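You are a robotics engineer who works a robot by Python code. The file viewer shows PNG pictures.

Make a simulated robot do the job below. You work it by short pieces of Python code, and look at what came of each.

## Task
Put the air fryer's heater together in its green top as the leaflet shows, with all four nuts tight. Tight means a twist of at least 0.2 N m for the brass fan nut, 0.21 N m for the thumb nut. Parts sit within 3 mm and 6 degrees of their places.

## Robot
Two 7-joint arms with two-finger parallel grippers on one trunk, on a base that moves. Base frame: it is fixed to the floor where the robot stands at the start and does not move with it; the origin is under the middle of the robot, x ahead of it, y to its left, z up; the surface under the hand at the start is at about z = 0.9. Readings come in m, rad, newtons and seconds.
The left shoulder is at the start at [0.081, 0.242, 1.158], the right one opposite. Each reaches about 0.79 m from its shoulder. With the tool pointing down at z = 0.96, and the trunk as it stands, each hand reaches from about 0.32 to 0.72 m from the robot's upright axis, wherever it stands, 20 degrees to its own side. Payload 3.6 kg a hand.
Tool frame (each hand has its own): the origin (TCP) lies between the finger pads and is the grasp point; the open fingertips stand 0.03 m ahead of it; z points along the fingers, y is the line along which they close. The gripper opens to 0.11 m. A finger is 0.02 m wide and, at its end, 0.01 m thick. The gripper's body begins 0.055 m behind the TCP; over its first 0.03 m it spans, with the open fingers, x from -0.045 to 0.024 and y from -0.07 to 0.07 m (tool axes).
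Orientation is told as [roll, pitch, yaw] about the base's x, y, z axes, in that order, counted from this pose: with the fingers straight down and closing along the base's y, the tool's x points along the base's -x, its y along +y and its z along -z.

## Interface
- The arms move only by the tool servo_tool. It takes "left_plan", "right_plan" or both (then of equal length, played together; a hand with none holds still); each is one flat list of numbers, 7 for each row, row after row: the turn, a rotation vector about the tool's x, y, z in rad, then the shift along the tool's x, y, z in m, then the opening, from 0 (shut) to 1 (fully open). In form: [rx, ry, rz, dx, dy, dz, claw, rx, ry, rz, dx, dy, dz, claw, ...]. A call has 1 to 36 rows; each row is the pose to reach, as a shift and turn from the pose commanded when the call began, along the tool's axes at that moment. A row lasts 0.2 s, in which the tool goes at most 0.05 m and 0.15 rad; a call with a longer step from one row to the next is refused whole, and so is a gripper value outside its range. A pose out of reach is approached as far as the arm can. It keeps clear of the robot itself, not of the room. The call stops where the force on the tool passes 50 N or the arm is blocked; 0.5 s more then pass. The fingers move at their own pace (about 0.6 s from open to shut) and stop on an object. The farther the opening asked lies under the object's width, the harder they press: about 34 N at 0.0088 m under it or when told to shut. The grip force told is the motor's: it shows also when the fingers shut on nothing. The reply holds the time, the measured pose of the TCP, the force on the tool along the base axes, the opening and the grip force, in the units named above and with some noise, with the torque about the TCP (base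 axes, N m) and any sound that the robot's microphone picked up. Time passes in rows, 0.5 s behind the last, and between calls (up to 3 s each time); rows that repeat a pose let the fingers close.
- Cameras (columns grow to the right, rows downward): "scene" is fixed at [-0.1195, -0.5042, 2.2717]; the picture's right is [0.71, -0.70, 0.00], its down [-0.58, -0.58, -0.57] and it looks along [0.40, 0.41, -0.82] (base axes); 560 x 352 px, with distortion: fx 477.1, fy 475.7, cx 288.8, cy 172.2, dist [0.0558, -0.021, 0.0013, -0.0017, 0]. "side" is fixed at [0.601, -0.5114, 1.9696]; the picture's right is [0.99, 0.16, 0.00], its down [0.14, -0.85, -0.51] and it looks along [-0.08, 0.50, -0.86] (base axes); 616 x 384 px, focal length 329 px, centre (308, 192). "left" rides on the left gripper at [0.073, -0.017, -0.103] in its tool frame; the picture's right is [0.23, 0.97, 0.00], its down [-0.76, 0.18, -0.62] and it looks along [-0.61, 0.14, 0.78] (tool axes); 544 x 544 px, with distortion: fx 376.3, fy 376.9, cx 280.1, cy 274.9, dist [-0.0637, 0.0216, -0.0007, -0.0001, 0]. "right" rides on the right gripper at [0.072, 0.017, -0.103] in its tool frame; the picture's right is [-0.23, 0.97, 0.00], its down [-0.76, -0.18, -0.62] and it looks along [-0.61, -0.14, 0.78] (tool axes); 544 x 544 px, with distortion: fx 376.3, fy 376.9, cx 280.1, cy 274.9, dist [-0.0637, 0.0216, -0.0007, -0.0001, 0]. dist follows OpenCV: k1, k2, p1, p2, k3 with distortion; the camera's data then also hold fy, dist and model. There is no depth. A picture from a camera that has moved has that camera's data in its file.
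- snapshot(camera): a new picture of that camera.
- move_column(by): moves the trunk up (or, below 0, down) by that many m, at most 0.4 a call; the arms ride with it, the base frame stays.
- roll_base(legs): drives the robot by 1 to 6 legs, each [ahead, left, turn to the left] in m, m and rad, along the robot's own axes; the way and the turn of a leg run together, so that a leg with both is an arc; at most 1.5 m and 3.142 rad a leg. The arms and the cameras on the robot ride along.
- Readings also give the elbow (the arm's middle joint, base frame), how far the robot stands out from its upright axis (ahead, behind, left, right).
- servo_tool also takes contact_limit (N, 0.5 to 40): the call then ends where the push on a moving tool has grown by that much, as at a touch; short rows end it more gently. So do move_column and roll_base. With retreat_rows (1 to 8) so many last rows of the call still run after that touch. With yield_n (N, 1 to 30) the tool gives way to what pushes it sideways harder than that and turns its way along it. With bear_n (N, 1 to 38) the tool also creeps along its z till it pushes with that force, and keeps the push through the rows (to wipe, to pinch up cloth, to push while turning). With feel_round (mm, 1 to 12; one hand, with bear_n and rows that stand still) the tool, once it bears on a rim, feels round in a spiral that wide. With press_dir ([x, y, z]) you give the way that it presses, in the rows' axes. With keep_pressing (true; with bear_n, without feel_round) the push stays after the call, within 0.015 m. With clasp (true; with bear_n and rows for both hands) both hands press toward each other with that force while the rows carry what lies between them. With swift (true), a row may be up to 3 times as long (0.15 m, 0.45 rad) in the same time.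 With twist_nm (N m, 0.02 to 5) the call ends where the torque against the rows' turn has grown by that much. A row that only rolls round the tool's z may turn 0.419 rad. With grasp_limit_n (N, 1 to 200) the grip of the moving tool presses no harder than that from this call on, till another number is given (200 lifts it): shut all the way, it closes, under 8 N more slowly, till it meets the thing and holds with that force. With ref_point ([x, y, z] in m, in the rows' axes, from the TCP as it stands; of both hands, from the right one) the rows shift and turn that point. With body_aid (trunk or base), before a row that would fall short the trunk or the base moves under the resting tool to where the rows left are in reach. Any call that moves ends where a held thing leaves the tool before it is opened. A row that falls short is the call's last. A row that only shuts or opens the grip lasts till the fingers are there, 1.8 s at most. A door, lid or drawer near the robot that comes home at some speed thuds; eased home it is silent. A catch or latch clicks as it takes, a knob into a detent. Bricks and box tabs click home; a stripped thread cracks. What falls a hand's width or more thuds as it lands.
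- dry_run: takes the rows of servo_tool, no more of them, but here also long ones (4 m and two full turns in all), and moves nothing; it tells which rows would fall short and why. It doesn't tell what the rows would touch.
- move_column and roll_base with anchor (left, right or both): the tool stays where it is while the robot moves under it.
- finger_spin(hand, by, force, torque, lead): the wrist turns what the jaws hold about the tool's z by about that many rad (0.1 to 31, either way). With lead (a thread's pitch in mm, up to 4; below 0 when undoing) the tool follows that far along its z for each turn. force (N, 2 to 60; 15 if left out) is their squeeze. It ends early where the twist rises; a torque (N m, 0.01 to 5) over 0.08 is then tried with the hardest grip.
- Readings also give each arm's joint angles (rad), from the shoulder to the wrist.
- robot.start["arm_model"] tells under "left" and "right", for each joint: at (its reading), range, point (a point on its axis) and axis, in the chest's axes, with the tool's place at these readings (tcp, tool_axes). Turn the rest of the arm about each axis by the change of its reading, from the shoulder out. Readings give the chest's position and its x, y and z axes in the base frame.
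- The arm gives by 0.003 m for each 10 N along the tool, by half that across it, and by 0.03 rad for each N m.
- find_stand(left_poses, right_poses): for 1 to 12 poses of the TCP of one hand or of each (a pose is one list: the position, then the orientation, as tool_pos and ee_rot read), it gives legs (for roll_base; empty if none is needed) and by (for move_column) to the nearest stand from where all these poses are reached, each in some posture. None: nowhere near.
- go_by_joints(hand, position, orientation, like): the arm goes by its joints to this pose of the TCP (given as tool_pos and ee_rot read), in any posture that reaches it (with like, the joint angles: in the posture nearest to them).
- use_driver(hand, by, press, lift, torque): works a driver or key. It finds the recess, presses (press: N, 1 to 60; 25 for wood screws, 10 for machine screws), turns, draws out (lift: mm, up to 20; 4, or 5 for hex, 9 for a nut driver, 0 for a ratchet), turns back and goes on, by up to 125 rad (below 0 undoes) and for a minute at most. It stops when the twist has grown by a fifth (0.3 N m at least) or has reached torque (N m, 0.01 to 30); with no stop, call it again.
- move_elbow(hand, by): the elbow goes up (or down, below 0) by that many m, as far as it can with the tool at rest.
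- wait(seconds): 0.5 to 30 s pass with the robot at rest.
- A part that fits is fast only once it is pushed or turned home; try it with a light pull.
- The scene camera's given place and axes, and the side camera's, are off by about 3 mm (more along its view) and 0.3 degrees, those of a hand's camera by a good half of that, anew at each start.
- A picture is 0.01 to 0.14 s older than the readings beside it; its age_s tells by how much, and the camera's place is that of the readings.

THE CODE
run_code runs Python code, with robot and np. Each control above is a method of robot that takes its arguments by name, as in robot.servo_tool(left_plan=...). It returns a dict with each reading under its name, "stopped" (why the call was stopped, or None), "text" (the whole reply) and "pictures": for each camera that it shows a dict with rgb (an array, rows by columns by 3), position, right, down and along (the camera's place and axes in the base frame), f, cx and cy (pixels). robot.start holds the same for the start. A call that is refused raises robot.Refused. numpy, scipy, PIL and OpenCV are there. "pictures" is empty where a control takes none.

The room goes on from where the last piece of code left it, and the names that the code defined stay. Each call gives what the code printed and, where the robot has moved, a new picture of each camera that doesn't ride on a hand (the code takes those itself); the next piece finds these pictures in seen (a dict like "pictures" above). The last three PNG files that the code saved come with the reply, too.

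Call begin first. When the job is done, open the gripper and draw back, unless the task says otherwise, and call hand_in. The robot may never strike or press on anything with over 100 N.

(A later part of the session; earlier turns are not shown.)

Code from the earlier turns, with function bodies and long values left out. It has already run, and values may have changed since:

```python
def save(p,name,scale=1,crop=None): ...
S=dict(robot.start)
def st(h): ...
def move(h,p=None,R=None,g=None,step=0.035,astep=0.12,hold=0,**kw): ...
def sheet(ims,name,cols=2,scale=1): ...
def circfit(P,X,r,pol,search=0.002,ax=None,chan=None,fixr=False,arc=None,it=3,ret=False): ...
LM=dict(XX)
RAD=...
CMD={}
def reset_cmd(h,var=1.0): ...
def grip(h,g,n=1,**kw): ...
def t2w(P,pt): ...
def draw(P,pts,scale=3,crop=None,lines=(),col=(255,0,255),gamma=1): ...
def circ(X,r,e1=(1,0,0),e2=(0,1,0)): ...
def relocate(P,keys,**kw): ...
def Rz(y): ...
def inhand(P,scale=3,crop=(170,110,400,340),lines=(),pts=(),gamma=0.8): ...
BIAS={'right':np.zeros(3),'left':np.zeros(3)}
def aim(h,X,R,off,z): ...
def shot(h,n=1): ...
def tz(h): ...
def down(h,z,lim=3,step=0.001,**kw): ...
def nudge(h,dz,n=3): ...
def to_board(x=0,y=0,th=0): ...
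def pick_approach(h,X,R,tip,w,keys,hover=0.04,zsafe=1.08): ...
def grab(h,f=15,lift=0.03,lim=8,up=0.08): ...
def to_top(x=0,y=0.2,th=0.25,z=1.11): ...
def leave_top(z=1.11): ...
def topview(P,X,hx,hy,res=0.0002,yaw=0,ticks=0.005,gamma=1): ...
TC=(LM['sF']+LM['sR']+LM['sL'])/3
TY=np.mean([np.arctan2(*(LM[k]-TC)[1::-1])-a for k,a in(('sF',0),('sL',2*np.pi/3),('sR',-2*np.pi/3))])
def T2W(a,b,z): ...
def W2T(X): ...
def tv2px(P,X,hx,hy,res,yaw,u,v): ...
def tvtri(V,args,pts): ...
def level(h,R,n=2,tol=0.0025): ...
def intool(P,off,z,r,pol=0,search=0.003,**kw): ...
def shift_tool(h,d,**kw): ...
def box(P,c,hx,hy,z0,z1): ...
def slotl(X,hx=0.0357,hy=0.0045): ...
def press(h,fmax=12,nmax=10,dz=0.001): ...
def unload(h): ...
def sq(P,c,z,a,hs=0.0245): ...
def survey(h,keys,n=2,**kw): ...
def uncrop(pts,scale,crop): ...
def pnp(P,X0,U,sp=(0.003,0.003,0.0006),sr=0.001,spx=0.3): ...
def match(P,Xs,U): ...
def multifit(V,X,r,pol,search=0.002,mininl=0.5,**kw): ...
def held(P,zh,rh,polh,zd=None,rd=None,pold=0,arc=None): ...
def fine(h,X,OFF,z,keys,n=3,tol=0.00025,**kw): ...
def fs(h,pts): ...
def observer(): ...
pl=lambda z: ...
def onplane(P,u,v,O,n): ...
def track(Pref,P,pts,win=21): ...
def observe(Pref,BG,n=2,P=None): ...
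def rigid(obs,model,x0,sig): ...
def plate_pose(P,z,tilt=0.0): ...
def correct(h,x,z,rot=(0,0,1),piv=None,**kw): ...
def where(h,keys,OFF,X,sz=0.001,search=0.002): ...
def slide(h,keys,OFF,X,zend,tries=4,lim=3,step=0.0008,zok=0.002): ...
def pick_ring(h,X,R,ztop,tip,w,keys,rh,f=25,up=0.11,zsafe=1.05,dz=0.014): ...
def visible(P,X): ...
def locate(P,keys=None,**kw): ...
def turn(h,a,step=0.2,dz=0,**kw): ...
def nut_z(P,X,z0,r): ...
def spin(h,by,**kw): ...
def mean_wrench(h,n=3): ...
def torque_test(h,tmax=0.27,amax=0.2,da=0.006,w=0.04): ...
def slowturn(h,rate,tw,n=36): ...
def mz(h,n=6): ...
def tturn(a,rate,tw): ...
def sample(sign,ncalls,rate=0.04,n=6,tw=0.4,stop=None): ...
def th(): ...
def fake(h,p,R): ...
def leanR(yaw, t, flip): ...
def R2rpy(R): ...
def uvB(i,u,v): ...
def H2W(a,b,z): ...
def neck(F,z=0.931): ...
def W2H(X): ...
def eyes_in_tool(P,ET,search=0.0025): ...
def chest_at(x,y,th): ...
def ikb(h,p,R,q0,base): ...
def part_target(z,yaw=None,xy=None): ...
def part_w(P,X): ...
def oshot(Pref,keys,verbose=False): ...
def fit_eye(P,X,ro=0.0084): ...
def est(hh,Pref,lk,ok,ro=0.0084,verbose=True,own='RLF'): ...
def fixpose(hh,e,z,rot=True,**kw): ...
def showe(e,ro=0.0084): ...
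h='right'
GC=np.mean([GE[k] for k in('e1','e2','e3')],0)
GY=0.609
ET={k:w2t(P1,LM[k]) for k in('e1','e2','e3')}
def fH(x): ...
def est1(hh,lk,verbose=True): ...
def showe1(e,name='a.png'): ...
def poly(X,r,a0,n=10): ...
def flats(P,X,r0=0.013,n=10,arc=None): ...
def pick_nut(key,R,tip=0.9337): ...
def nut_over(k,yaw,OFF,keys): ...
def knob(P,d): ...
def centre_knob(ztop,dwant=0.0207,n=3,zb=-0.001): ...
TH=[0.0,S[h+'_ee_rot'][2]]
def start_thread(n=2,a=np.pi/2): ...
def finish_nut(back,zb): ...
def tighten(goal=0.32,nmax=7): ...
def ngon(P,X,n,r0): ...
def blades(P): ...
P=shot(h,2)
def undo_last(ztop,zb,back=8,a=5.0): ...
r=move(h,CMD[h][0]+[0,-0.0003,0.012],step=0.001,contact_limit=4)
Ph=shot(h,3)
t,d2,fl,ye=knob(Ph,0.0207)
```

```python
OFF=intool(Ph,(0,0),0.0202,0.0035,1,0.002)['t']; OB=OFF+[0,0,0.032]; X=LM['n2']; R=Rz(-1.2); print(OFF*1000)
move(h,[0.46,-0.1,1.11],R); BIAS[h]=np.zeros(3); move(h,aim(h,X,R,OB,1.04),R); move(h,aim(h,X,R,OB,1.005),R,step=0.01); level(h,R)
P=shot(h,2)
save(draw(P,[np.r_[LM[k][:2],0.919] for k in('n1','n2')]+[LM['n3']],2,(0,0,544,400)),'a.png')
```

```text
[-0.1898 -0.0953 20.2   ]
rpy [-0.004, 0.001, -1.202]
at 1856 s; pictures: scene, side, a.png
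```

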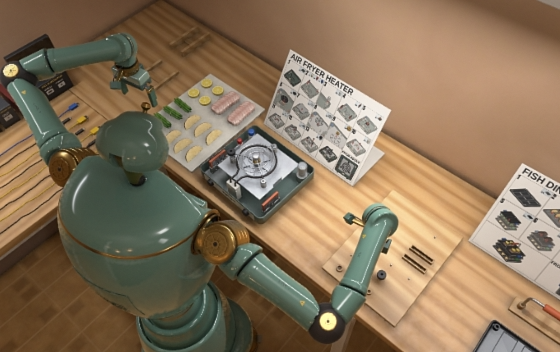

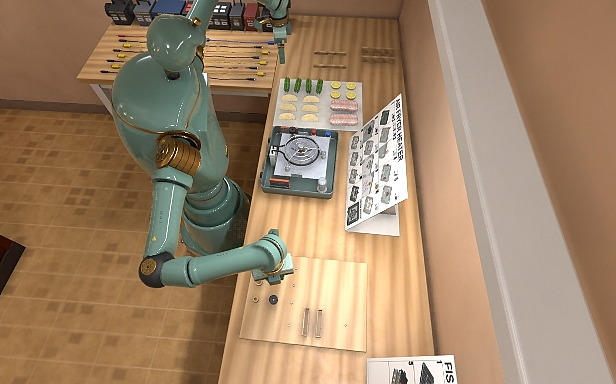

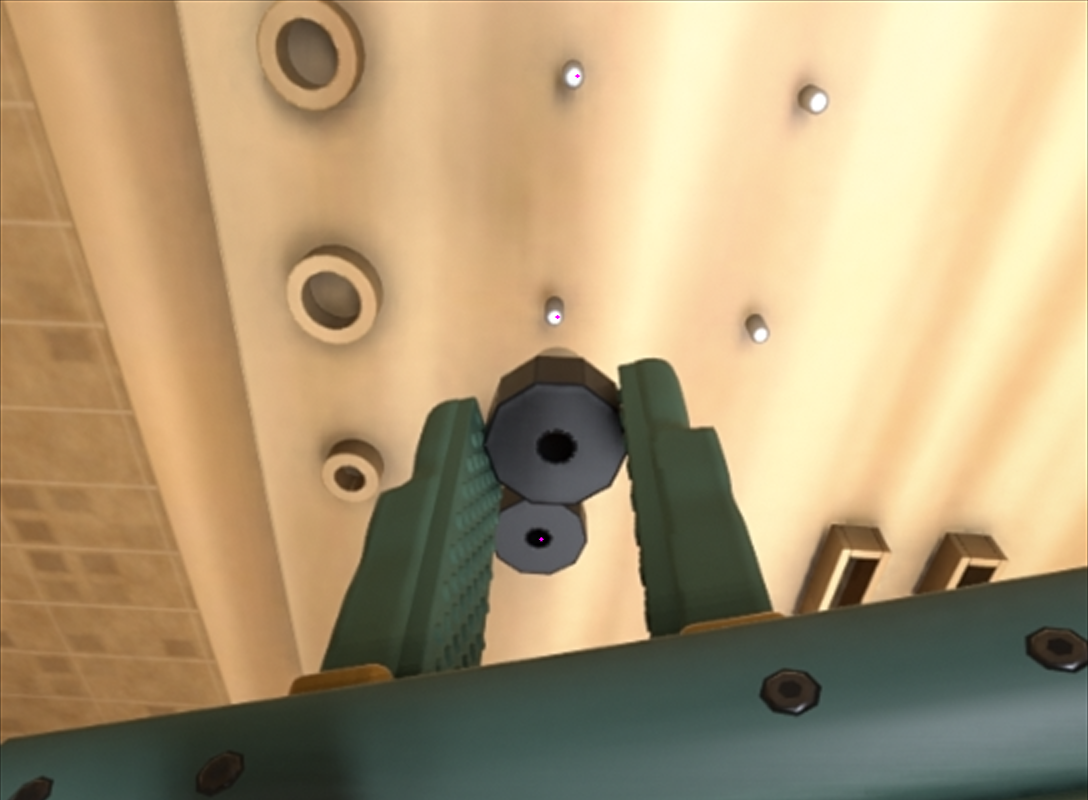

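```python
for j in '12':
    LM['q'+j]=np.r_[LM['n'+j][:2],0.919]; c=circfit(P,LM['q'+j],0.002,-1,0.0015); print(c); RAD['q'+j]=(c['r'],-1)
def put_nut(key,R,OFF,keys):
    X=LM[key]; OB=OFF+[0,0,0.032]; z0=0.911+OB[2]
    P=fine(h,X,OB,z0+0.035,keys,search=0.002,verbose=True,tol=0.0005,n=2)
    move(h,CMD[h][0]+[0,0,-0.024],step=0.005,contact_limit=3)
    ks=[k for k in keys if k!='q'+key[1]]
    P=fine(h,X,OB,z0+0.011,ks,search=0.002,verbose=True,tol=0.0005,n=2)
    r=down(h,z0-0.002,lim=2.5,step=0.0008); P=where(h,ks,OB,X); zb=t2w(P,OB)[2]; print('bottom',zb)
    return P,zb
P,zb_=put_nut('n2',R,OFF,['q1','q2','n3'])
save(draw(P,[],2,(0,0,544,400)),'a.png')
```

```text
{'X': array([ 0.455 , -0.1901,  0.919 ]), 'r': 0.0016472489129148644, 'inl': 1.0, 'uv': array([286.503 ,  38.0755])}
{'X': array([ 0.4583, -0.2451,  0.919 ]), 'r': 0.001698597544654272, 'inl': 1.0, 'uv': array([276.8271, 158.2493])}
['q1', 'q2', 'n3'] [-0.03  0.03 -0.01 -0.16  0.05  0.14]
err mm [-1.01 -0.59 -7.91]
['q1', 'q2', 'n3'] [ 0.01  0.11 -0.07 -0.23  0.06  0.05]
err mm [0.32 0.42 0.92]
['q1', 'q2', 'n3'] [-0.05  0.05 -0.06 -0.15  0.14  0.08]
err mm [ 0.3  -0.2   0.04]
['q1', 'n3'] [-0.08 -0.02  0.11  0.03]
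err mm [ 0.13  0.37 -0.49]
STOPPED: stopped in row 17 (right hand): the force on the tool changed by as much as was asked; the commanded pose now lies on the row's line, as far along as the tool got
z true 0.9629 F [-0.1, -0.1, 1.3] M [-0.03, 0.0, -0.04] w 0.0267
   tcp [ 0.4594 -0.2445  0.9629] err [0.17 0.07] F [-0.1, -0.1, 1.3] M [-0.03, 0.0, -0.04] [-0.004, 0.001, -1.202]
bottom 0.9106770764790277
at 1863 s; pictures: scene, side, a.png
```

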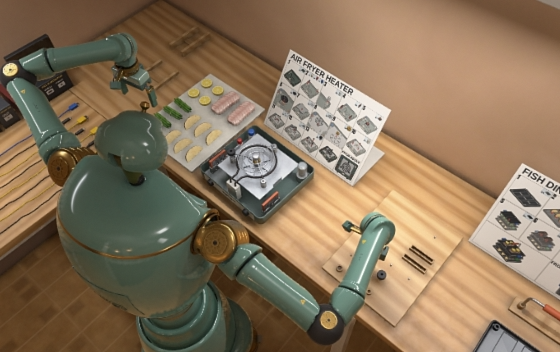

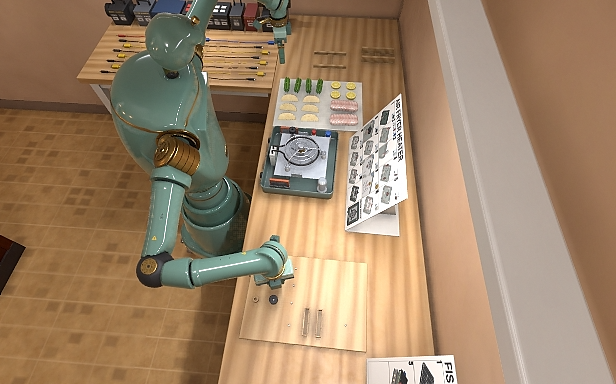

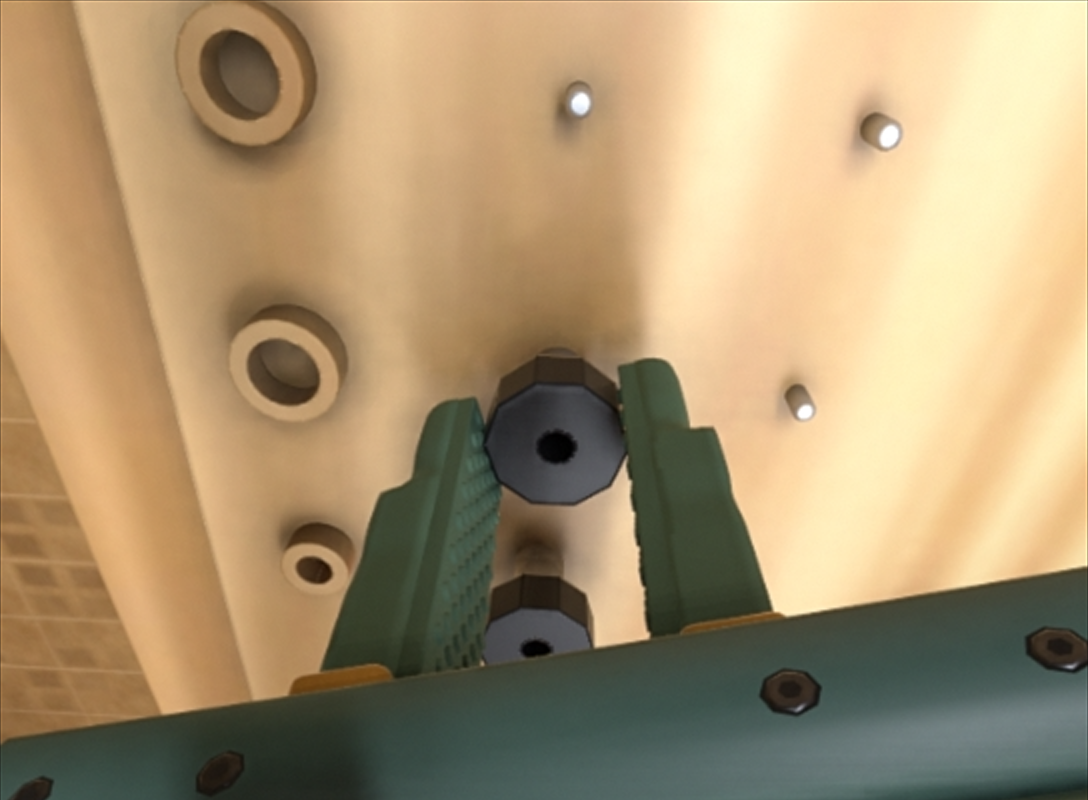

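```python
grip(h,0.038/0.11,2); move(h,CMD[h][0]+[0,0,0.02],step=0.004,contact_limit=3); move(h,[*CMD[h][0][:2],1.12]); BIAS[h]=np.zeros(3)
X=LM['pL']; move(h,[0.45,0.12,1.12],Rz(-1.5)); move(h,[X[0],X[1],1.11],Rz(-2.6)); move(h,[X[0],X[1],1.075],Rz(-3.7),step=0.015); reset_cmd(h); level(h,Rz(-3.7)); print(S[h+'_joint angles'])
P=centre_knob(1.021,dwant=0.050,zb=-0.001,n=2)
r=move(h,CMD[h][0]+[0,0,-0.029],step=0.004,contact_limit=4)
P=centre_knob(1.021,dwant=0.0212,zb=-0.001)
save(draw(P,[],2,(0,0,544,400),gamma=0.8),'a.png')
```

```text
rpy [-0.006, -0.004, 2.585]
[1.649, 0.26, -1.309, 1.78, -2.409, 2.292, 1.531]
knob [-0.4  -0.49 52.02] d read 51.58 d size 52.46 0.82 yaw err 0.237 [-0.006, -0.004, 2.585]
knob [-0.23  0.17 51.  ] d read 51.0 d size 51.16 0.64 yaw err -0.011 [-0.006, -0.005, 2.349]
knob [-0.45 -0.31 49.55] d read 49.55 d size 49.36 0.61 yaw err -0.012 [-0.006, -0.003, 2.349]
knob [-0.85 -0.38 20.71] d read 20.71 d size 20.02 0.69 yaw err -0.007 [-0.006, -0.003, 2.349]
knob [ 0.3   0.13 20.88] d read 20.88 d size 20.58 0.65 yaw err -0.007 [-0.006, -0.003, 2.349]
at 1881 s; pictures: scene, side, a.png
```

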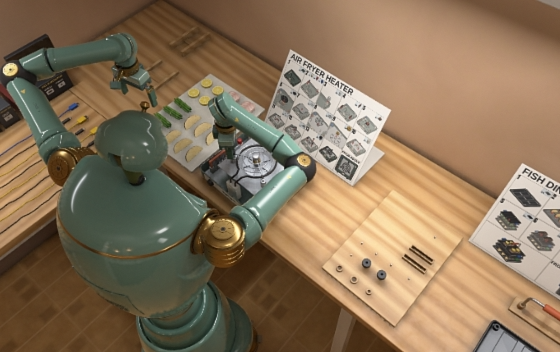

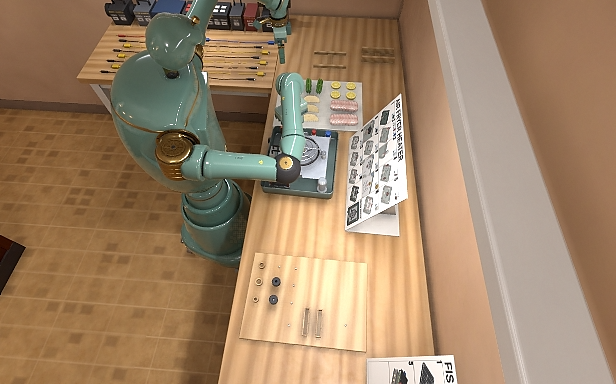

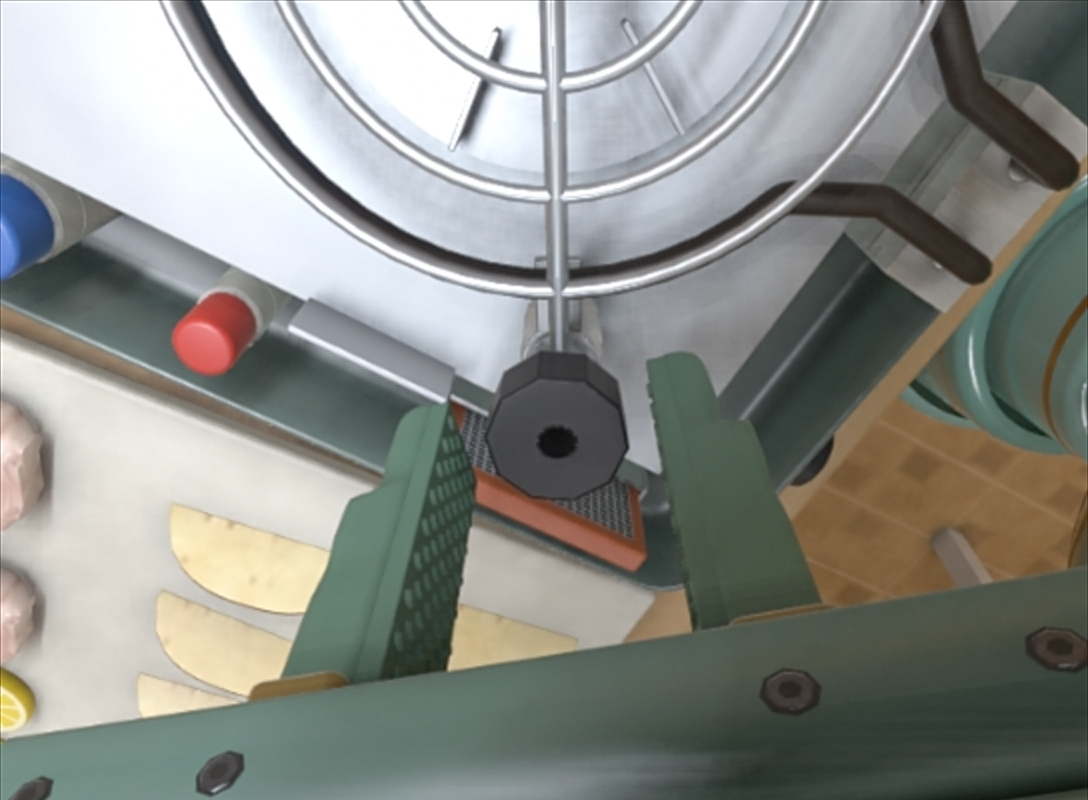

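```python
grip(h,0,1,grasp_limit_n=12); grip(h,0,3,grasp_limit_n=200); st(h); reset_cmd(h)
TH[0]=0.0; TH[1]=S[h+'_ee_rot'][2]
o=sample(1,3,rate=0.025,n=6,tw=0.4); mz(h,4); print(knob(shot(h,2),0.021))
t=intool(shot(h),(0,0),0.0212,0.0035,1,0.002)['t']
for j in range(3):
    r=turn(h,-1.3,step=0.1,dz=-0.0002,twist_nm=0.7,ref_point=[float(t[0]),float(t[1]),0.0]); st(h)
grip(h,0.036/0.11,2); reset_cmd(h); r=turn(h,5*np.pi/5,step=0.3); reset_cmd(h); level(h,Rz(S[h+'_ee_rot'][2]))
P=centre_knob(1.0217,dwant=0.0207,zb=-0.001)
r=spin(h,-20,force=15,lead=-1.0); print(S[h+'_joint angles'])
P=shot(h,2); print(knob(P,0.0207)); save(draw(P,[],2,(0,0,544,400),gamma=0.8),'a.png')
```

```text
right p [0.4096 0.3097 1.0421] rpy [-0.003 -0.005  2.351] F [-1.6, -0.7, 0.7] M [-0.01, -0.1, -0.02] w 0.0263 gf 33.9 stop None
[(0.008, 0.04, 1.4, 'S')]
   Mz mean 0.040 [0.03, 0.08, 0.04, 0.01] yaw 2.343 w 0.0263 F [-1.6, -0.8, -0.1]
(array([ 0.0001, -0.0001,  0.021 ]), 0.02075490619336605, (0.15811758370594314, 0.013396478984110545, 0.6597938144329897), -0.013244178947516616)
right p [0.4105 0.3099 1.0432] rpy [-0.003 -0.001 -2.64 ] F [-0.7, -0.6, -0.2] M [-0.12, 0.12, -0.07] w 0.0263 gf 33.7 stop None
right p [0.411  0.3097 1.0434] rpy [-0.003  0.002 -1.338] F [0.9, -3.2, 1.3] M [0.0, 0.0, -0.06] w 0.0263 gf 34.1 stop None
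right p [0.4106 0.3104 1.0437] rpy [-0.002 -0.002 -0.037] F [2.6, -1.3, 0.1] M [-0.25, 0.08, -0.01] w 0.0263 gf 33.6 stop None
rpy [0.0, 0.004, 3.099]
knob [-0.13  0.25 20.97] d read 21.21 d size 20.74 0.77 yaw err -0.012 [0.0, 0.004, 3.099]
spin: None ['left_mean force: [0.3, -0.04, -0.01]', 'right_mean force: [0.01, 0.09, -0.28]', 'fingers rolled: -19.548', 'strokes: 7']
right p [0.4097 0.3095 1.0469] rpy [0.005 0.009 0.668] F [-0.7, -0.3, 0.3] M [-0.02, 0.03, -0.01] w 0.0419 gf 0.1 stop None
[2.082, 0.244, -1.885, 1.785, -1.689, 1.543, -2.532]
(array([-0.0014,  0.    ,  0.0207]), 0.0215028803262646, (0.3699659871719478, 0.013283781031137372, 0.826530612244898), -0.016317805672365626)
at 1973 s; pictures: scene, side, a.png
```

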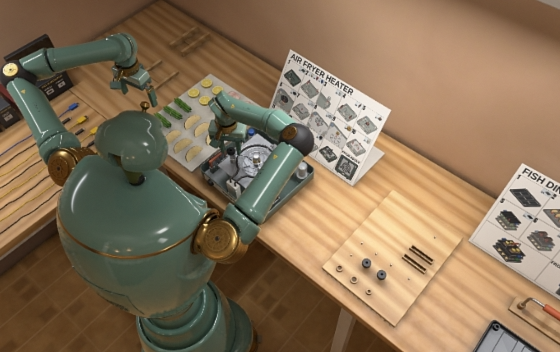

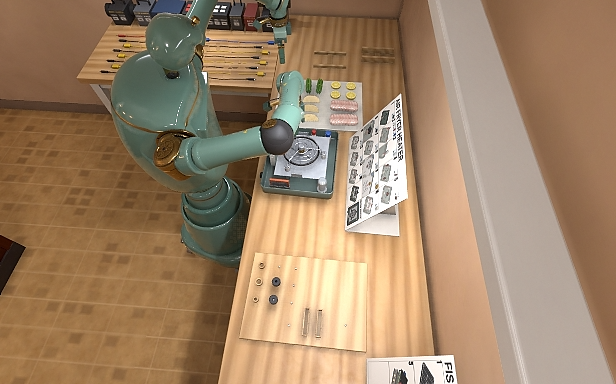

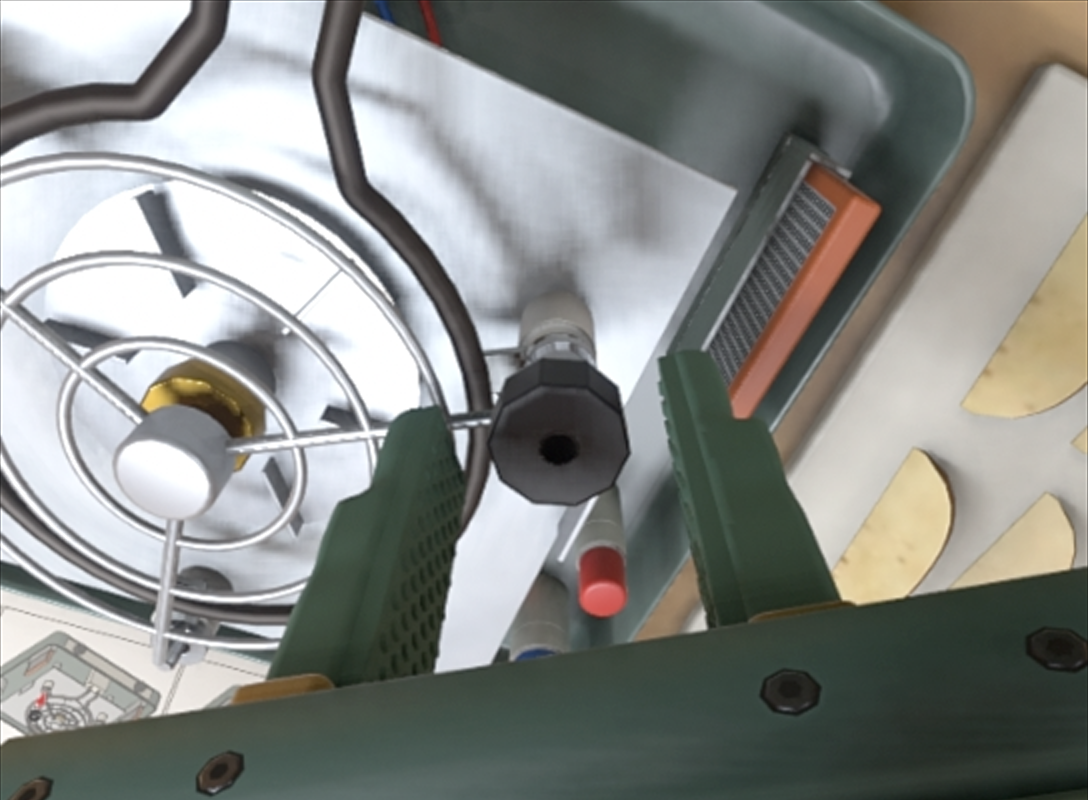

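```python
free=undo_last(1.0247,-0.001,back=8,a=5.0)
if free:
    r=move(h,CMD[h][0]+[0,0,0.012],step=0.001,contact_limit=5); st(h)
    if not r['stopped']:
        move(h,[*CMD[h][0][:2],1.11],step=0.015); move(h,[0.45,0.12,1.12],Rz(-1.2),step=0.025); st(h)
Ph=shot(h,3); t,d2,fl,ye=knob(Ph,0.0207); print(t*1000,d2,fl,ye)
save(inhand(Ph,lines=[circ(t2w(Ph,t),0.0035),circ(t2w(Ph,t+[0,0,0.032]),0.00625)],gamma=0.6),'a.png')
```

```text
rpy [-0.005, 0.002, 1.922]
[1.843, 0.288, -1.613, 1.798, -2.042, 1.868, 2.428]
knob [-1.59 -0.91 21.02] d read 21.86 d size 20.18 0.92 yaw err -0.013 [-0.005, 0.002, 1.922]
knob [ 0.43  0.24 19.8 ] d read 20.13 d size 19.48 0.85 yaw err -0.014 [-0.003, 0.002, 1.922]
knob [-0.18  0.24 21.32] d read 21.68 d size 20.96 0.79 yaw err -0.016 [-0.003, 0.002, 1.922]
right p [0.4096 0.3119 1.0468] rpy [-0.003  0.001  1.923] F [0.5, 1.7, 1.9] M [0.01, -0.04, 0.01] w 0.0267 gf 19.3 stop None
right p [0.4084 0.3092 1.0454] rpy [ 0.003  0.007 -3.113] F [1.0, 1.2, 0.5] M [0.07, -0.06, 0.02] w 0.0267 gf 19.5 stop None
right p [0.4088 0.3094 1.047 ] rpy [ 0.006  0.002 -1.862] F [0.8, 1.3, 0.5] M [0.14, 0.15, 0.01] w 0.0267 gf 19.2 stop None
right p [0.4106 0.3086 1.0485] rpy [ 0.005 -0.006 -0.61 ] F [-0.9, 2.5, 0.1] M [0.11, 0.03, -0.02] w 0.0267 gf 19.0 stop None
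right p [0.4106 0.3106 1.0482] rpy [-0.007  0.001  0.642] F [0.3, 1.5, -0.2] M [0.08, 0.01, -0.01] w 0.0267 gf 18.3 stop None
nudge 0.0007 z 1.0495 F [-0.2, 1.3, 0.7] M [0.06, -0.02, -0.01] w 0.0267
nudge 0.0007 z 1.05 F [-0.5, 3.3, -0.8] M [0.13, 0.05, -0.02] w 0.0267
nudge 0.0007 z 1.0495 F [0.7, 0.9, -1.2] M [0.11, 0.0, 0.03] w 0.0267
nudge 0.0007 z 1.0507 F [0.5, -0.8, -0.3] M [-0.01, -0.02, -0.02] w 0.0267
nudge 0.0007 z 1.0524 F [0.1, 1.2, -0.3] M [-0.01, 0.07, 0.01] w 0.0267
nudge 0.0007 z 1.0523 F [0.6, -0.3, -0.7] M [0.0, -0.02, 0.0] w 0.0267
free True
right p [0.4107 0.3089 1.0638] rpy [-0.007 -0.002  0.64 ] F [-0.6, 1.0, 0.2] M [0.0, -0.01, -0.01] w 0.0267 gf 18.6 stop None
right p [0.4495 0.1195 1.119 ] rpy [ 0.002 -0.004 -1.206] F [0.1, 0.9, -0.5] M [-0.04, 0.01, -0.03] w 0.0267 gf 18.1 stop None
[ 1.0302  0.0791 20.7   ] 0.02780860454207941 (0.35313218952907516, 0.012643426675100504, 0.6020408163265306) 0.012092702116180243
at 2005 s; pictures: scene, side, a.png
```

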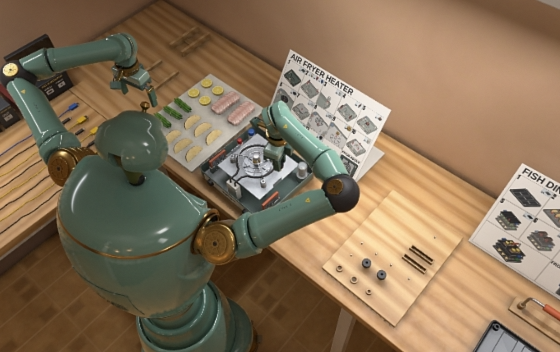

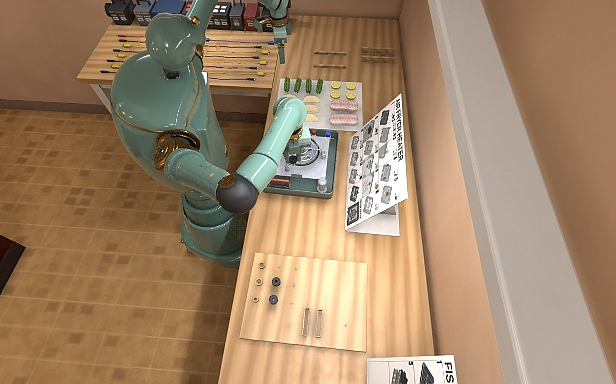

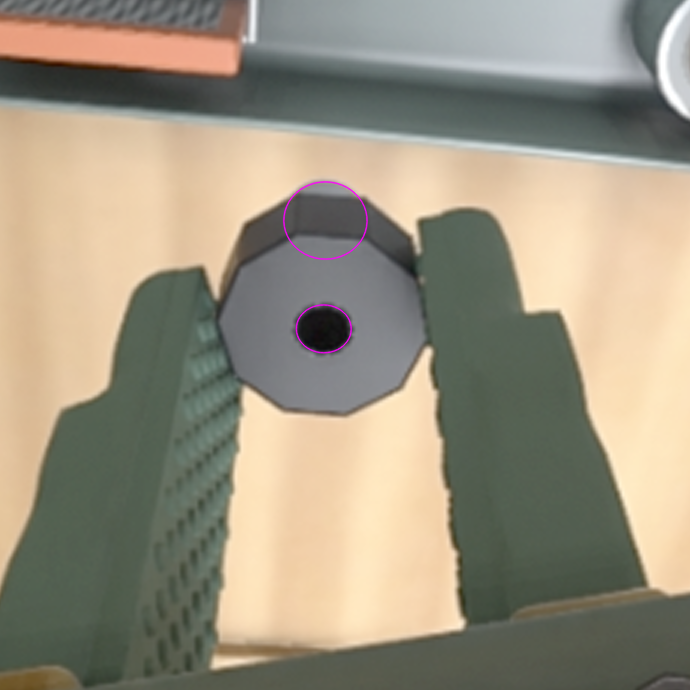

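```python
OFF=intool(Ph,(0,0),0.0212,0.0035,1,0.002)['t']; OB=OFF+[0,0,0.032]; X=LM['n1']; R=Rz(-1.2); print(OFF*1000)
move(h,[0.46,-0.08,1.11],R); BIAS[h]=np.zeros(3); move(h,aim(h,X,R,OB,1.04),R); move(h,aim(h,X,R,OB,1.0),R,step=0.01); level(h,R)
P,zb_=put_nut('n1',R,OFF,['q1','n2','n3'])
if zb_<0.9125:
    grip(h,0.038/0.11,2); move(h,CMD[h][0]+[0,0,0.02],step=0.004,contact_limit=3); move(h,CMD[h][0]+[0,0,0.03]); P=shot(h)
    move(h,[*CMD[h][0][:2],1.12]); BIAS[h]=np.zeros(3); BK=['n1','n2','n3']
    R=Rz(TY); move(h,[0.45,0.12,1.12],Rz(-0.7)); move(h,[TC[0],TC[1],1.11],R); move(h,[TC[0],TC[1],1.075],R,step=0.012); level(h,R)
    TK2=['pF','pR','pL','redT']; Ps=survey(h,TK2,1,verbose=True,search=0.003)
    sheet([draw(Q,[],1.5,(0,0,544,400)) for Q in(P,Ps[0])],'a.png')
```

```text
[ 0.7452  0.0036 21.2   ]
rpy [0.004, 0.002, -1.202]
['q1', 'n2'] [ 0.22 -0.1  -0.25  0.15]
err mm [-1.89 -0.64 -1.98]
['q1', 'n2'] [ 0.18  0.01 -0.19 -0.01]
err mm [-0.05 -0.89  0.15]
['q1', 'n2'] [ 0.21 -0.01 -0.24  0.01]
err mm [ 0.27 -0.23 -0.42]
['n2'] [-0. -0.]
err mm [ 0.68 -0.24 -0.58]
['n2'] [-0. -0.]
err mm [-0.02 -0.36  0.08]
STOPPED: stopped in row 15 (right hand): the force on the tool changed by as much as was asked; the commanded pose now lies on the row's line, as far along as the tool got
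z true 0.9657 F [-1.0, 0.0, 1.2] M [-0.01, 0.05, -0.01] w 0.0267
no landmarks
   tcp [ 0.4567 -0.1898  0.9664] err [0.73 0.91] F [-1.0, 0.0, 1.2] M [-0.01, 0.05, -0.01] [0.004, 0.002, -1.202]
bottom 0.9132122109076993
at 2017 s; pictures: scene, side
```

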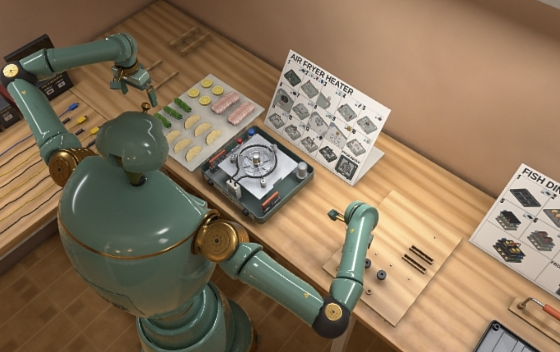

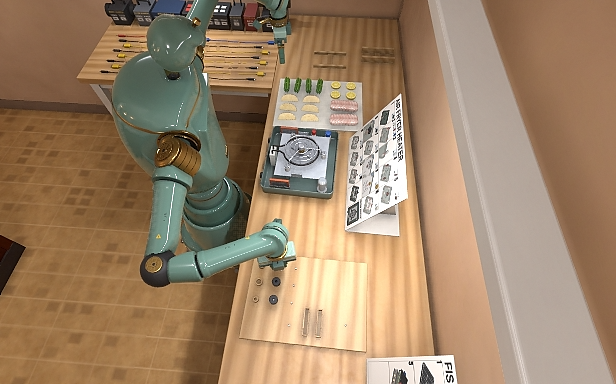

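```python
for j in range(5):
    nudge(h,-0.0006,3); CMD[h][2]=0
    if S[h+'_contact_force'][2]>2.5: break
unload(h)
grip(h,0.038/0.11,2); move(h,CMD[h][0]+[0,0,0.02],step=0.004,contact_limit=3); move(h,CMD[h][0]+[0,0,0.03]); P=shot(h)
move(h,[*CMD[h][0][:2],1.12]); BIAS[h]=np.zeros(3); BK=['n1','n2','n3']
R=Rz(TY); move(h,[0.45,0.12,1.12],Rz(-0.7)); move(h,[TC[0],TC[1],1.11],R); move(h,[TC[0],TC[1],1.075],R,step=0.012); level(h,R)
TK2=['pF','pR','pL','redT']; Ps=survey(h,TK2,1,verbose=True,search=0.003)
sheet([draw(Q,[],1.5,(0,0,544,400)) for Q in(P,Ps[0])],'a.png')
```

```text
nudge -0.0006 z 0.9657 F [-0.3, 0.2, 1.2] M [0.05, 0.01, 0.03] w 0.0267
nudge -0.0006 z 0.9657 F [-1.1, 0.1, 4.0] M [-0.03, 0.04, -0.02] w 0.0267
unloaded [-1.1, -0.1, -0.5] 0.9669
rpy [-0.002, 0.001, 0.043]
['pR', 'redT'] [ 0.06  0.01 -0.07 -0.06]
true-cmd [[-1.0, -0.77, -2.05]]
at 2031 s; pictures: scene, side, a.png
```

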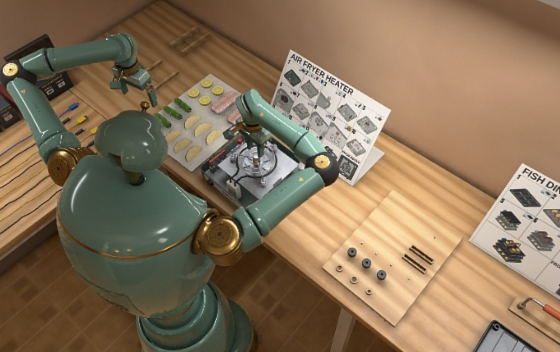

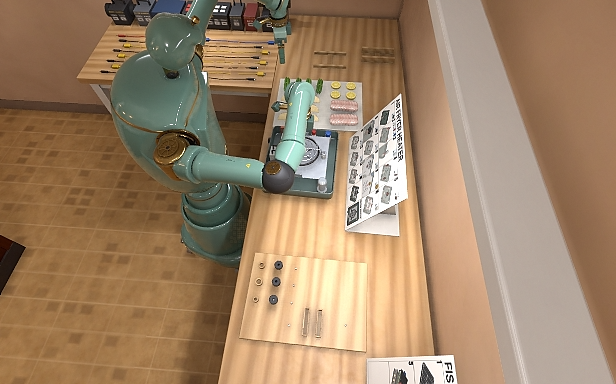

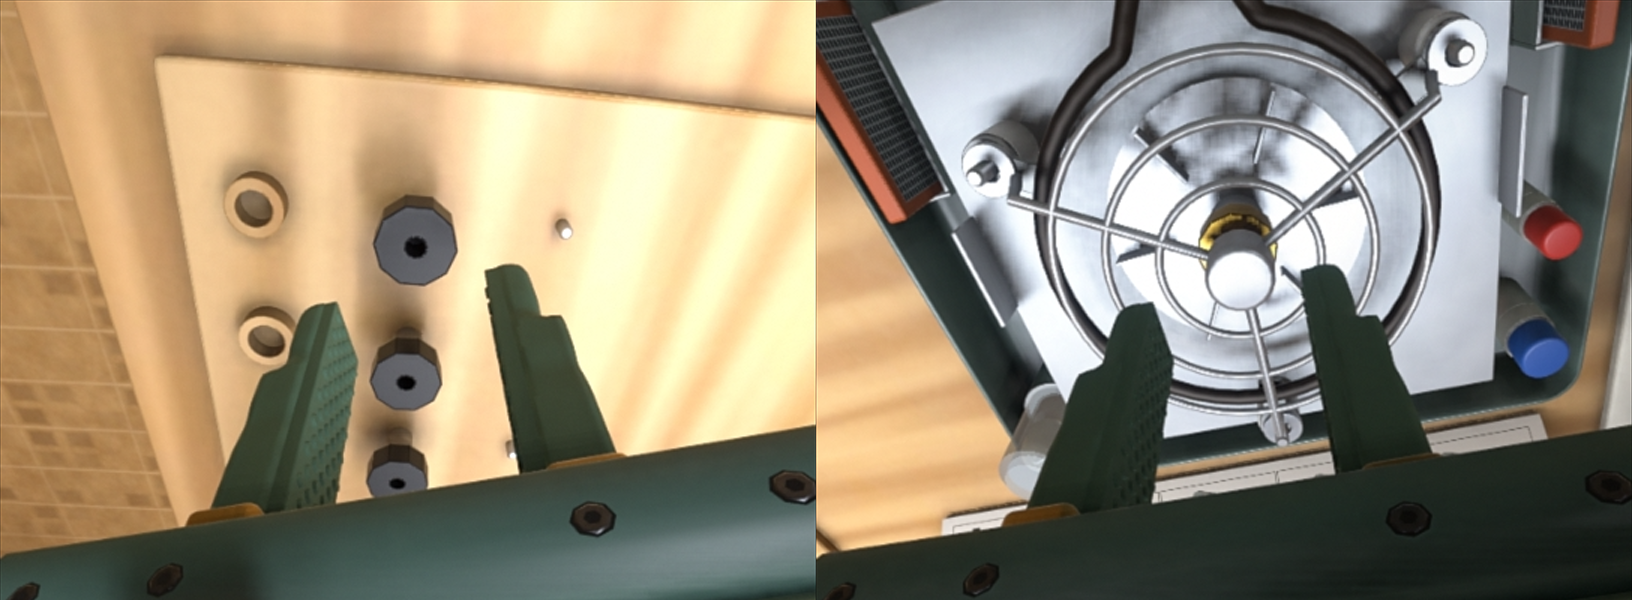

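```python
X=np.array([TC[0],TC[1],0]); move(h,aim(h,X,R,[0,0,0],1.054),R,g=0.032/0.11,step=0.006,contact_limit=3)
P=fine(h,X,np.zeros(3),1.054,TK2,search=0.002,n=2,tol=0.0005,verbose=True)
r=down(h,1.0402,lim=2.5,step=0.001)
if r['stopped']: move(h,CMD[h][0]+[0,0,0.001])
P1=relocate(shot(h,2),TK2,search=0.002,sp=np.array([0.003,0.003,0.001]),verbose=True); print(P1['tool'][0])
grip(h,0,1,grasp_limit_n=8); grip(h,0,2,grasp_limit_n=30); st(h)
r=move(h,CMD[h][0]+[0,0,0.016],step=0.001,contact_limit=5); st(h)
if not r['stopped']: move(h,CMD[h][0]+[0,0,0.055],step=0.012)
Ph=shot(h,2); eh=eyes_in_tool(Ph,ET)
sheet([draw(Q,[],1.5,(0,0,544,400)) for Q in(P1,Ph)],'a.png')
```

```text
['pR', 'pL', 'redT'] [-0.01  0.05 -0.   -0.02  0.02 -0.02]
err mm [ 0.16 -0.41 -0.44]
z true 1.0399 F [0.3, -0.2, 0.2] M [-0.02, 0.02, 0.0] w 0.0324
['pL', 'redT'] [ 0.04 -0.02 -0.06  0.03]
[0.4538 0.2383 1.0402]
right p [0.4562 0.239  1.042 ] rpy [-0.002  0.003  0.042] F [-0.9, 0.1, 1.5] M [0.04, 0.01, 0.03] w 0.0203 gf 28.5 stop None
right p [0.4559 0.2377 1.0563] rpy [0.    0.004 0.042] F [0.5, -0.3, -1.0] M [0.0, -0.01, -0.05] w 0.0203 gf 28.0 stop None
   e1 shift [-0.25 -1.03] r 8.27 0.92 uv [449.7  42.6] inner (array([449.5,  42.7]), 3.64, 0.99)
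   e2 shift [ 0.37 -1.54] r 8.35 0.83 uv [ 82.6 134.8] inner (array([ 82.4, 134.7]), 3.57, 1.0)
   e3 shift [ 0.67 -1.15] r 8.37 0.25 uv [311.2 319.5] inner (array([311.9, 320.3]), 3.17, 0.26)
at 2043 s; pictures: scene, side, a.png
```

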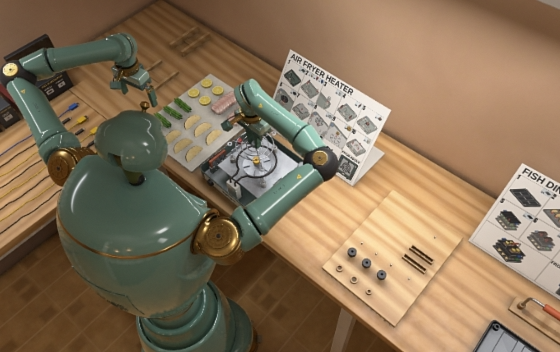

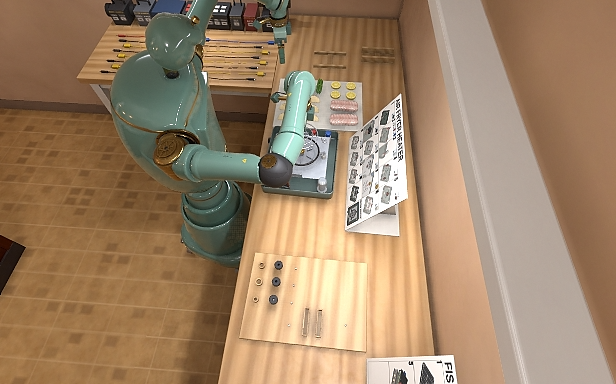

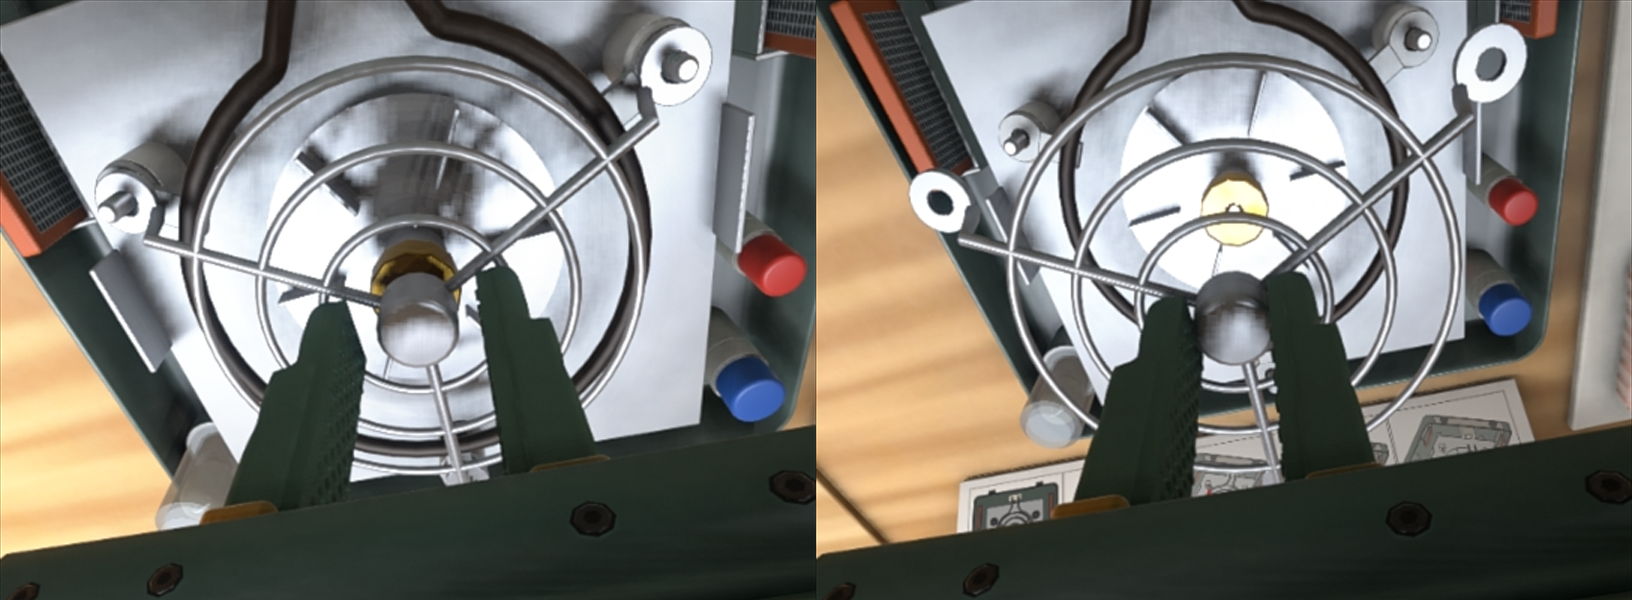

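```python
Rg_=Rz(GY-2*np.pi/3); move(h,[0.45,0.13,1.11],Rz(-0.7),step=0.025); move(h,[GC[0]-0.001,GC[1]-0.001,1.10],Rg_,step=0.025); BIAS[h]=np.zeros(3)
move(h,[GC[0]-0.001,GC[1]-0.001,0.965],Rg_,step=0.015,contact_limit=4); level(h,Rg_)
r=down(h,0.950,lim=3,step=0.001); st(h)
grip(h,0.034/0.11,2); move(h,CMD[h][0]+[0,0,0.02],step=0.004,contact_limit=3); move(h,CMD[h][0]+[0,0,0.03]); Pa=shot(h,2)
move(h,[*CMD[h][0][:2],1.11]); R=Rz(0.0); move(h,[0.45,0.12,1.11],Rz(-0.7),g=0.038/0.11); move(h,[TC[0],TC[1],1.10],R); move(h,[TC[0],TC[1],1.06],R,step=0.012); level(h,R)
TK=['pF','pR','pL','bn','redT']; Ps=survey(h,TK,1,verbose=True,search=0.003)
a0=ngon(Ps[0],LM['bn'],12,0.013); print(a0)
yaw=a0[0]-np.pi/2; yaw+=np.round((0.1-yaw)/(np.pi/6))*np.pi/6; R=Rz(yaw); print(yaw)
X=LM['bn']; move(h,aim(h,X,R,[0,0,0],1.035),R,step=0.006,contact_limit=3); level(h,R)
P=fine(h,X,np.zeros(3),1.035,TK,search=0.002,n=2,tol=0.0004,verbose=True)
r=down(h,1.0170,lim=3,step=0.002); P=where(h,TK,np.zeros(3),X); print(intool(P,(0,0),P['tool'][0][2]-0.9972,0.0037,1,0.002)['t']*1000,S[h+'_joint angles'])
sheet([draw(Q,[],1.5,(0,0,544,400)) for Q in(Pa,P)],'a.png')
```

```text
rpy [0.005, -0.001, -1.485]
STOPPED: stopped in row 13 (right hand): the force on the tool changed by as much as was asked; the commanded pose now lies on the row's line, as far along as the tool got
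z true 0.9548 F [0.3, 0.2, -0.2] M [-0.01, 0.0, 0.02] w 0.0203
right p [ 0.4397 -0.0347  0.9548] rpy [ 0.005 -0.001 -1.485] F [0.3, 0.2, -0.2] M [-0.01, 0.0, 0.02] w 0.0203 gf 29.0 stop stopped in row 13 (right hand): the force on the tool changed by as much as was asked; the commanded pose now lies on the row's line, as far along as the tool got
rpy [0.0, 0.0, -0.003]
['pR', 'bn', 'redT'] [ 0.05  0.08 -0.02 -0.12 -0.03 -0.  ]
true-cmd [[-1.35, 0.44, -1.65]]
(0.263, 77)
0.2629999999999999
rpy [0.004, -0.002, 0.272]
['pR', 'pL', 'bn', 'redT'] [ 0.    0.08  0.09 -0.01 -0.03 -0.14 -0.1   0.06]
err mm [-0.26  0.64  0.29]
['pR', 'pL', 'bn', 'redT'] [-0.05  0.05  0.05  0.04  0.06 -0.13 -0.08  0.02]
err mm [-0.01 -0.35 -0.16]
z true 1.0158 F [-0.2, 0.1, 0.5] M [0.02, 0.05, 0.02] w 0.0384
   tcp [0.4544 0.238  1.0167] err [0.16 0.62] F [-0.2, 0.1, 0.5] M [0.02, 0.05, 0.02] [0.004, -0.002, 0.272]
[ 0.1336 -0.6971 19.5163] [1.73, 0.524, -1.593, 1.866, -2.154, 1.887, -2.375]
at 2073 s; pictures: scene, side, a.png
```

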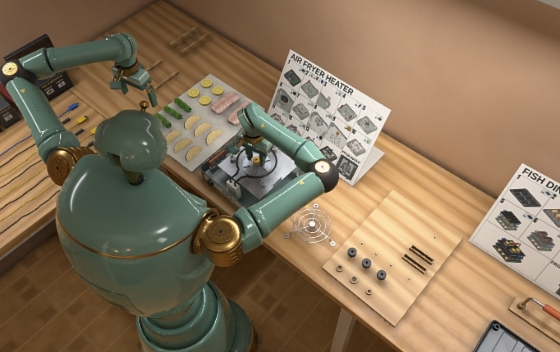

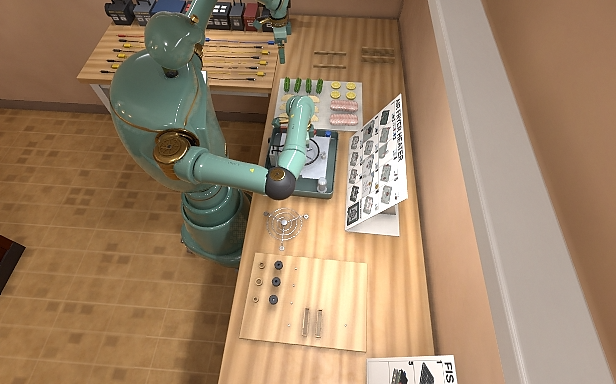

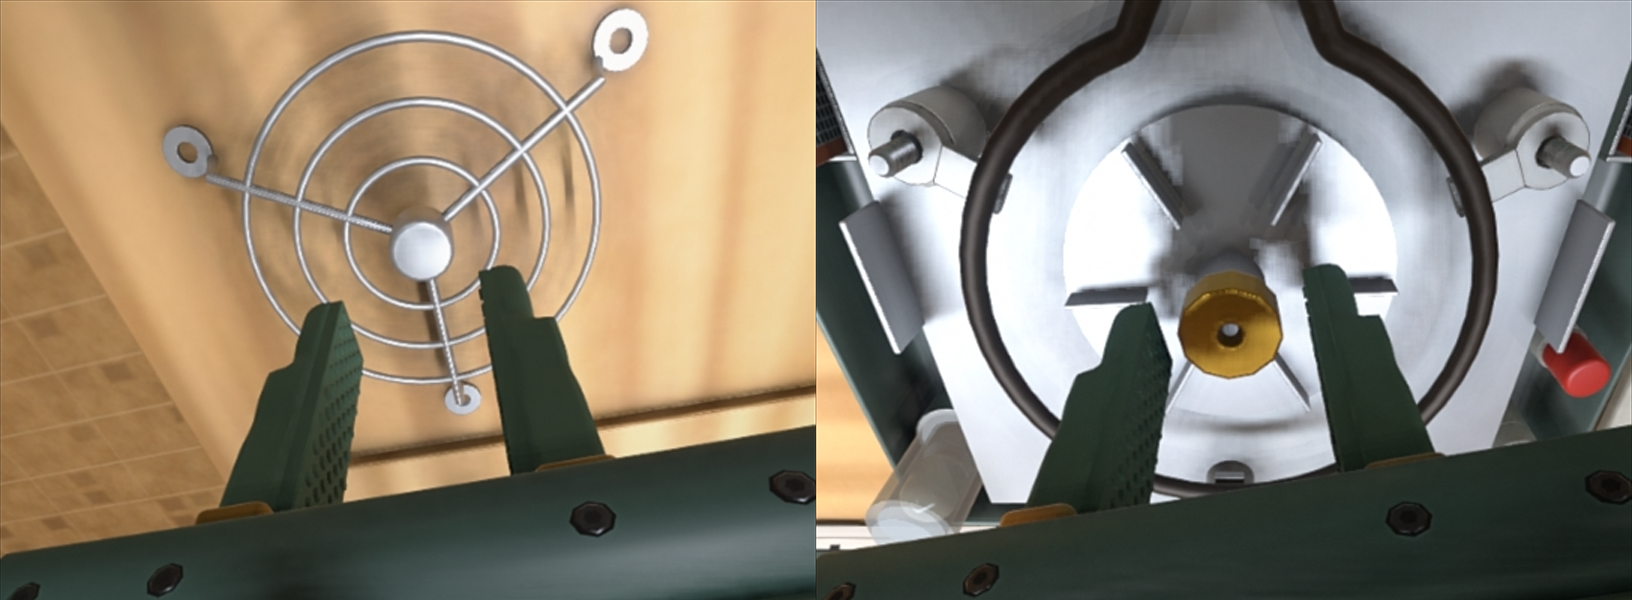

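```python
shift_tool(h,[0.0001,-0.0005,0],hold=1)
grip(h,0,1,grasp_limit_n=12); grip(h,0,3,grasp_limit_n=200); st(h); reset_cmd(h)
TH[0]=0.0; TH[1]=S[h+'_ee_rot'][2]
def brass_slip():
    P=shot(h,2); c=intool(P,(0,0),0.0197,0.0037,1,0.002); a=ngon(P,c['X'],12,0.013); y=R2rpy(P['tool'][1])[2]
    s=(a[0]-y-np.pi/2+np.pi/12)%(np.pi/6)-np.pi/12; print('   th %.3f nut %.3f nut-fingers %.3f'%(th(),a[0],s),a[1],np.round(c['t']*1000,2)); return P
brass_slip()
for j in range(6):
    o=sample(1,3,rate=0.04,n=6,tw=0.5); m=mz(h,4); P=brass_slip()
    if o[-1][3] or m>0.25: break
```

```text
right p [0.4571 0.2386 1.0169] rpy [0.001 0.004 0.271] F [-1.9, -1.1, 1.5] M [0.03, 0.0, 0.0] w 0.0258 gf 33.1 stop None
   th 0.000 nut 0.253 nut-fingers -0.018 94 [-1.02 -0.19 19.7 ]
[(0.039, 0.21, 1.7, ''), (0.093, 0.18, 1.4, ''), (0.144, 0.15, 1.4, '')]
   Mz mean 0.107 [0.15, 0.11, 0.11, 0.06] yaw 0.124 w 0.0257 F [1.0, 1.2, 0.1]
   th 0.147 nut 0.170 nut-fingers 0.045 44 [-0.48 -0.22 19.7 ]
[(0.192, 0.1, 1.4, ''), (0.238, 0.1, 1.3, ''), (0.29, 0.17, 1.4, '')]
   Mz mean 0.107 [0.14, 0.11, 0.09, 0.09] yaw -0.021 w 0.0255 F [0.2, 1.5, 0.0]
   th 0.292 nut 0.179 nut-fingers 0.200 75 [-0.4  -0.01 19.7 ]
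[(0.329, 0.17, 1.3, ''), (0.376, 0.2, 1.4, ''), (0.429, 0.19, 1.4, '')]
   Mz mean 0.112 [0.13, 0.11, 0.1, 0.11] yaw -0.163 w 0.0255 F [-1.7, -1.4, -0.9]
   th 0.434 nut 0.106 nut-fingers -0.256 53 [-0.33 -0.12 19.7 ]
[(0.476, 0.28, 1.5, ''), (0.521, 0.23, 1.4, ''), (0.569, 0.22, 1.4, '')]
   Mz mean 0.120 [0.16, 0.12, 0.12, 0.08] yaw -0.305 w 0.0255 F [-1.3, -0.6, -0.4]
   th 0.576 nut 0.018 nut-fingers -0.200 88 [-0.01 -0.14 19.7 ]
[(0.615, 0.21, 1.4, ''), (0.67, 0.15, 1.6, ''), (0.714, 0.17, 1.4, '')]
   Mz mean 0.100 [0.1, 0.11, 0.1, 0.09] yaw -0.449 w 0.0255 F [-2.3, -0.7, 0.0]
   th 0.720 nut 0.397 nut-fingers -0.201 66 [ 0.36 -0.13 19.7 ]
[(0.761, 0.22, 1.3, ''), (0.809, 0.19, 1.4, ''), (0.859, 0.12, 1.5, '')]
   Mz mean 0.128 [0.14, 0.1, 0.12, 0.15] yaw -0.593 w 0.0255 F [-1.4, -1.2, 0.1]
   th 0.864 nut 0.394 nut-fingers -0.060 64 [ 0.2  -0.13 19.7 ]
at 2113 s; pictures: scene, side
```

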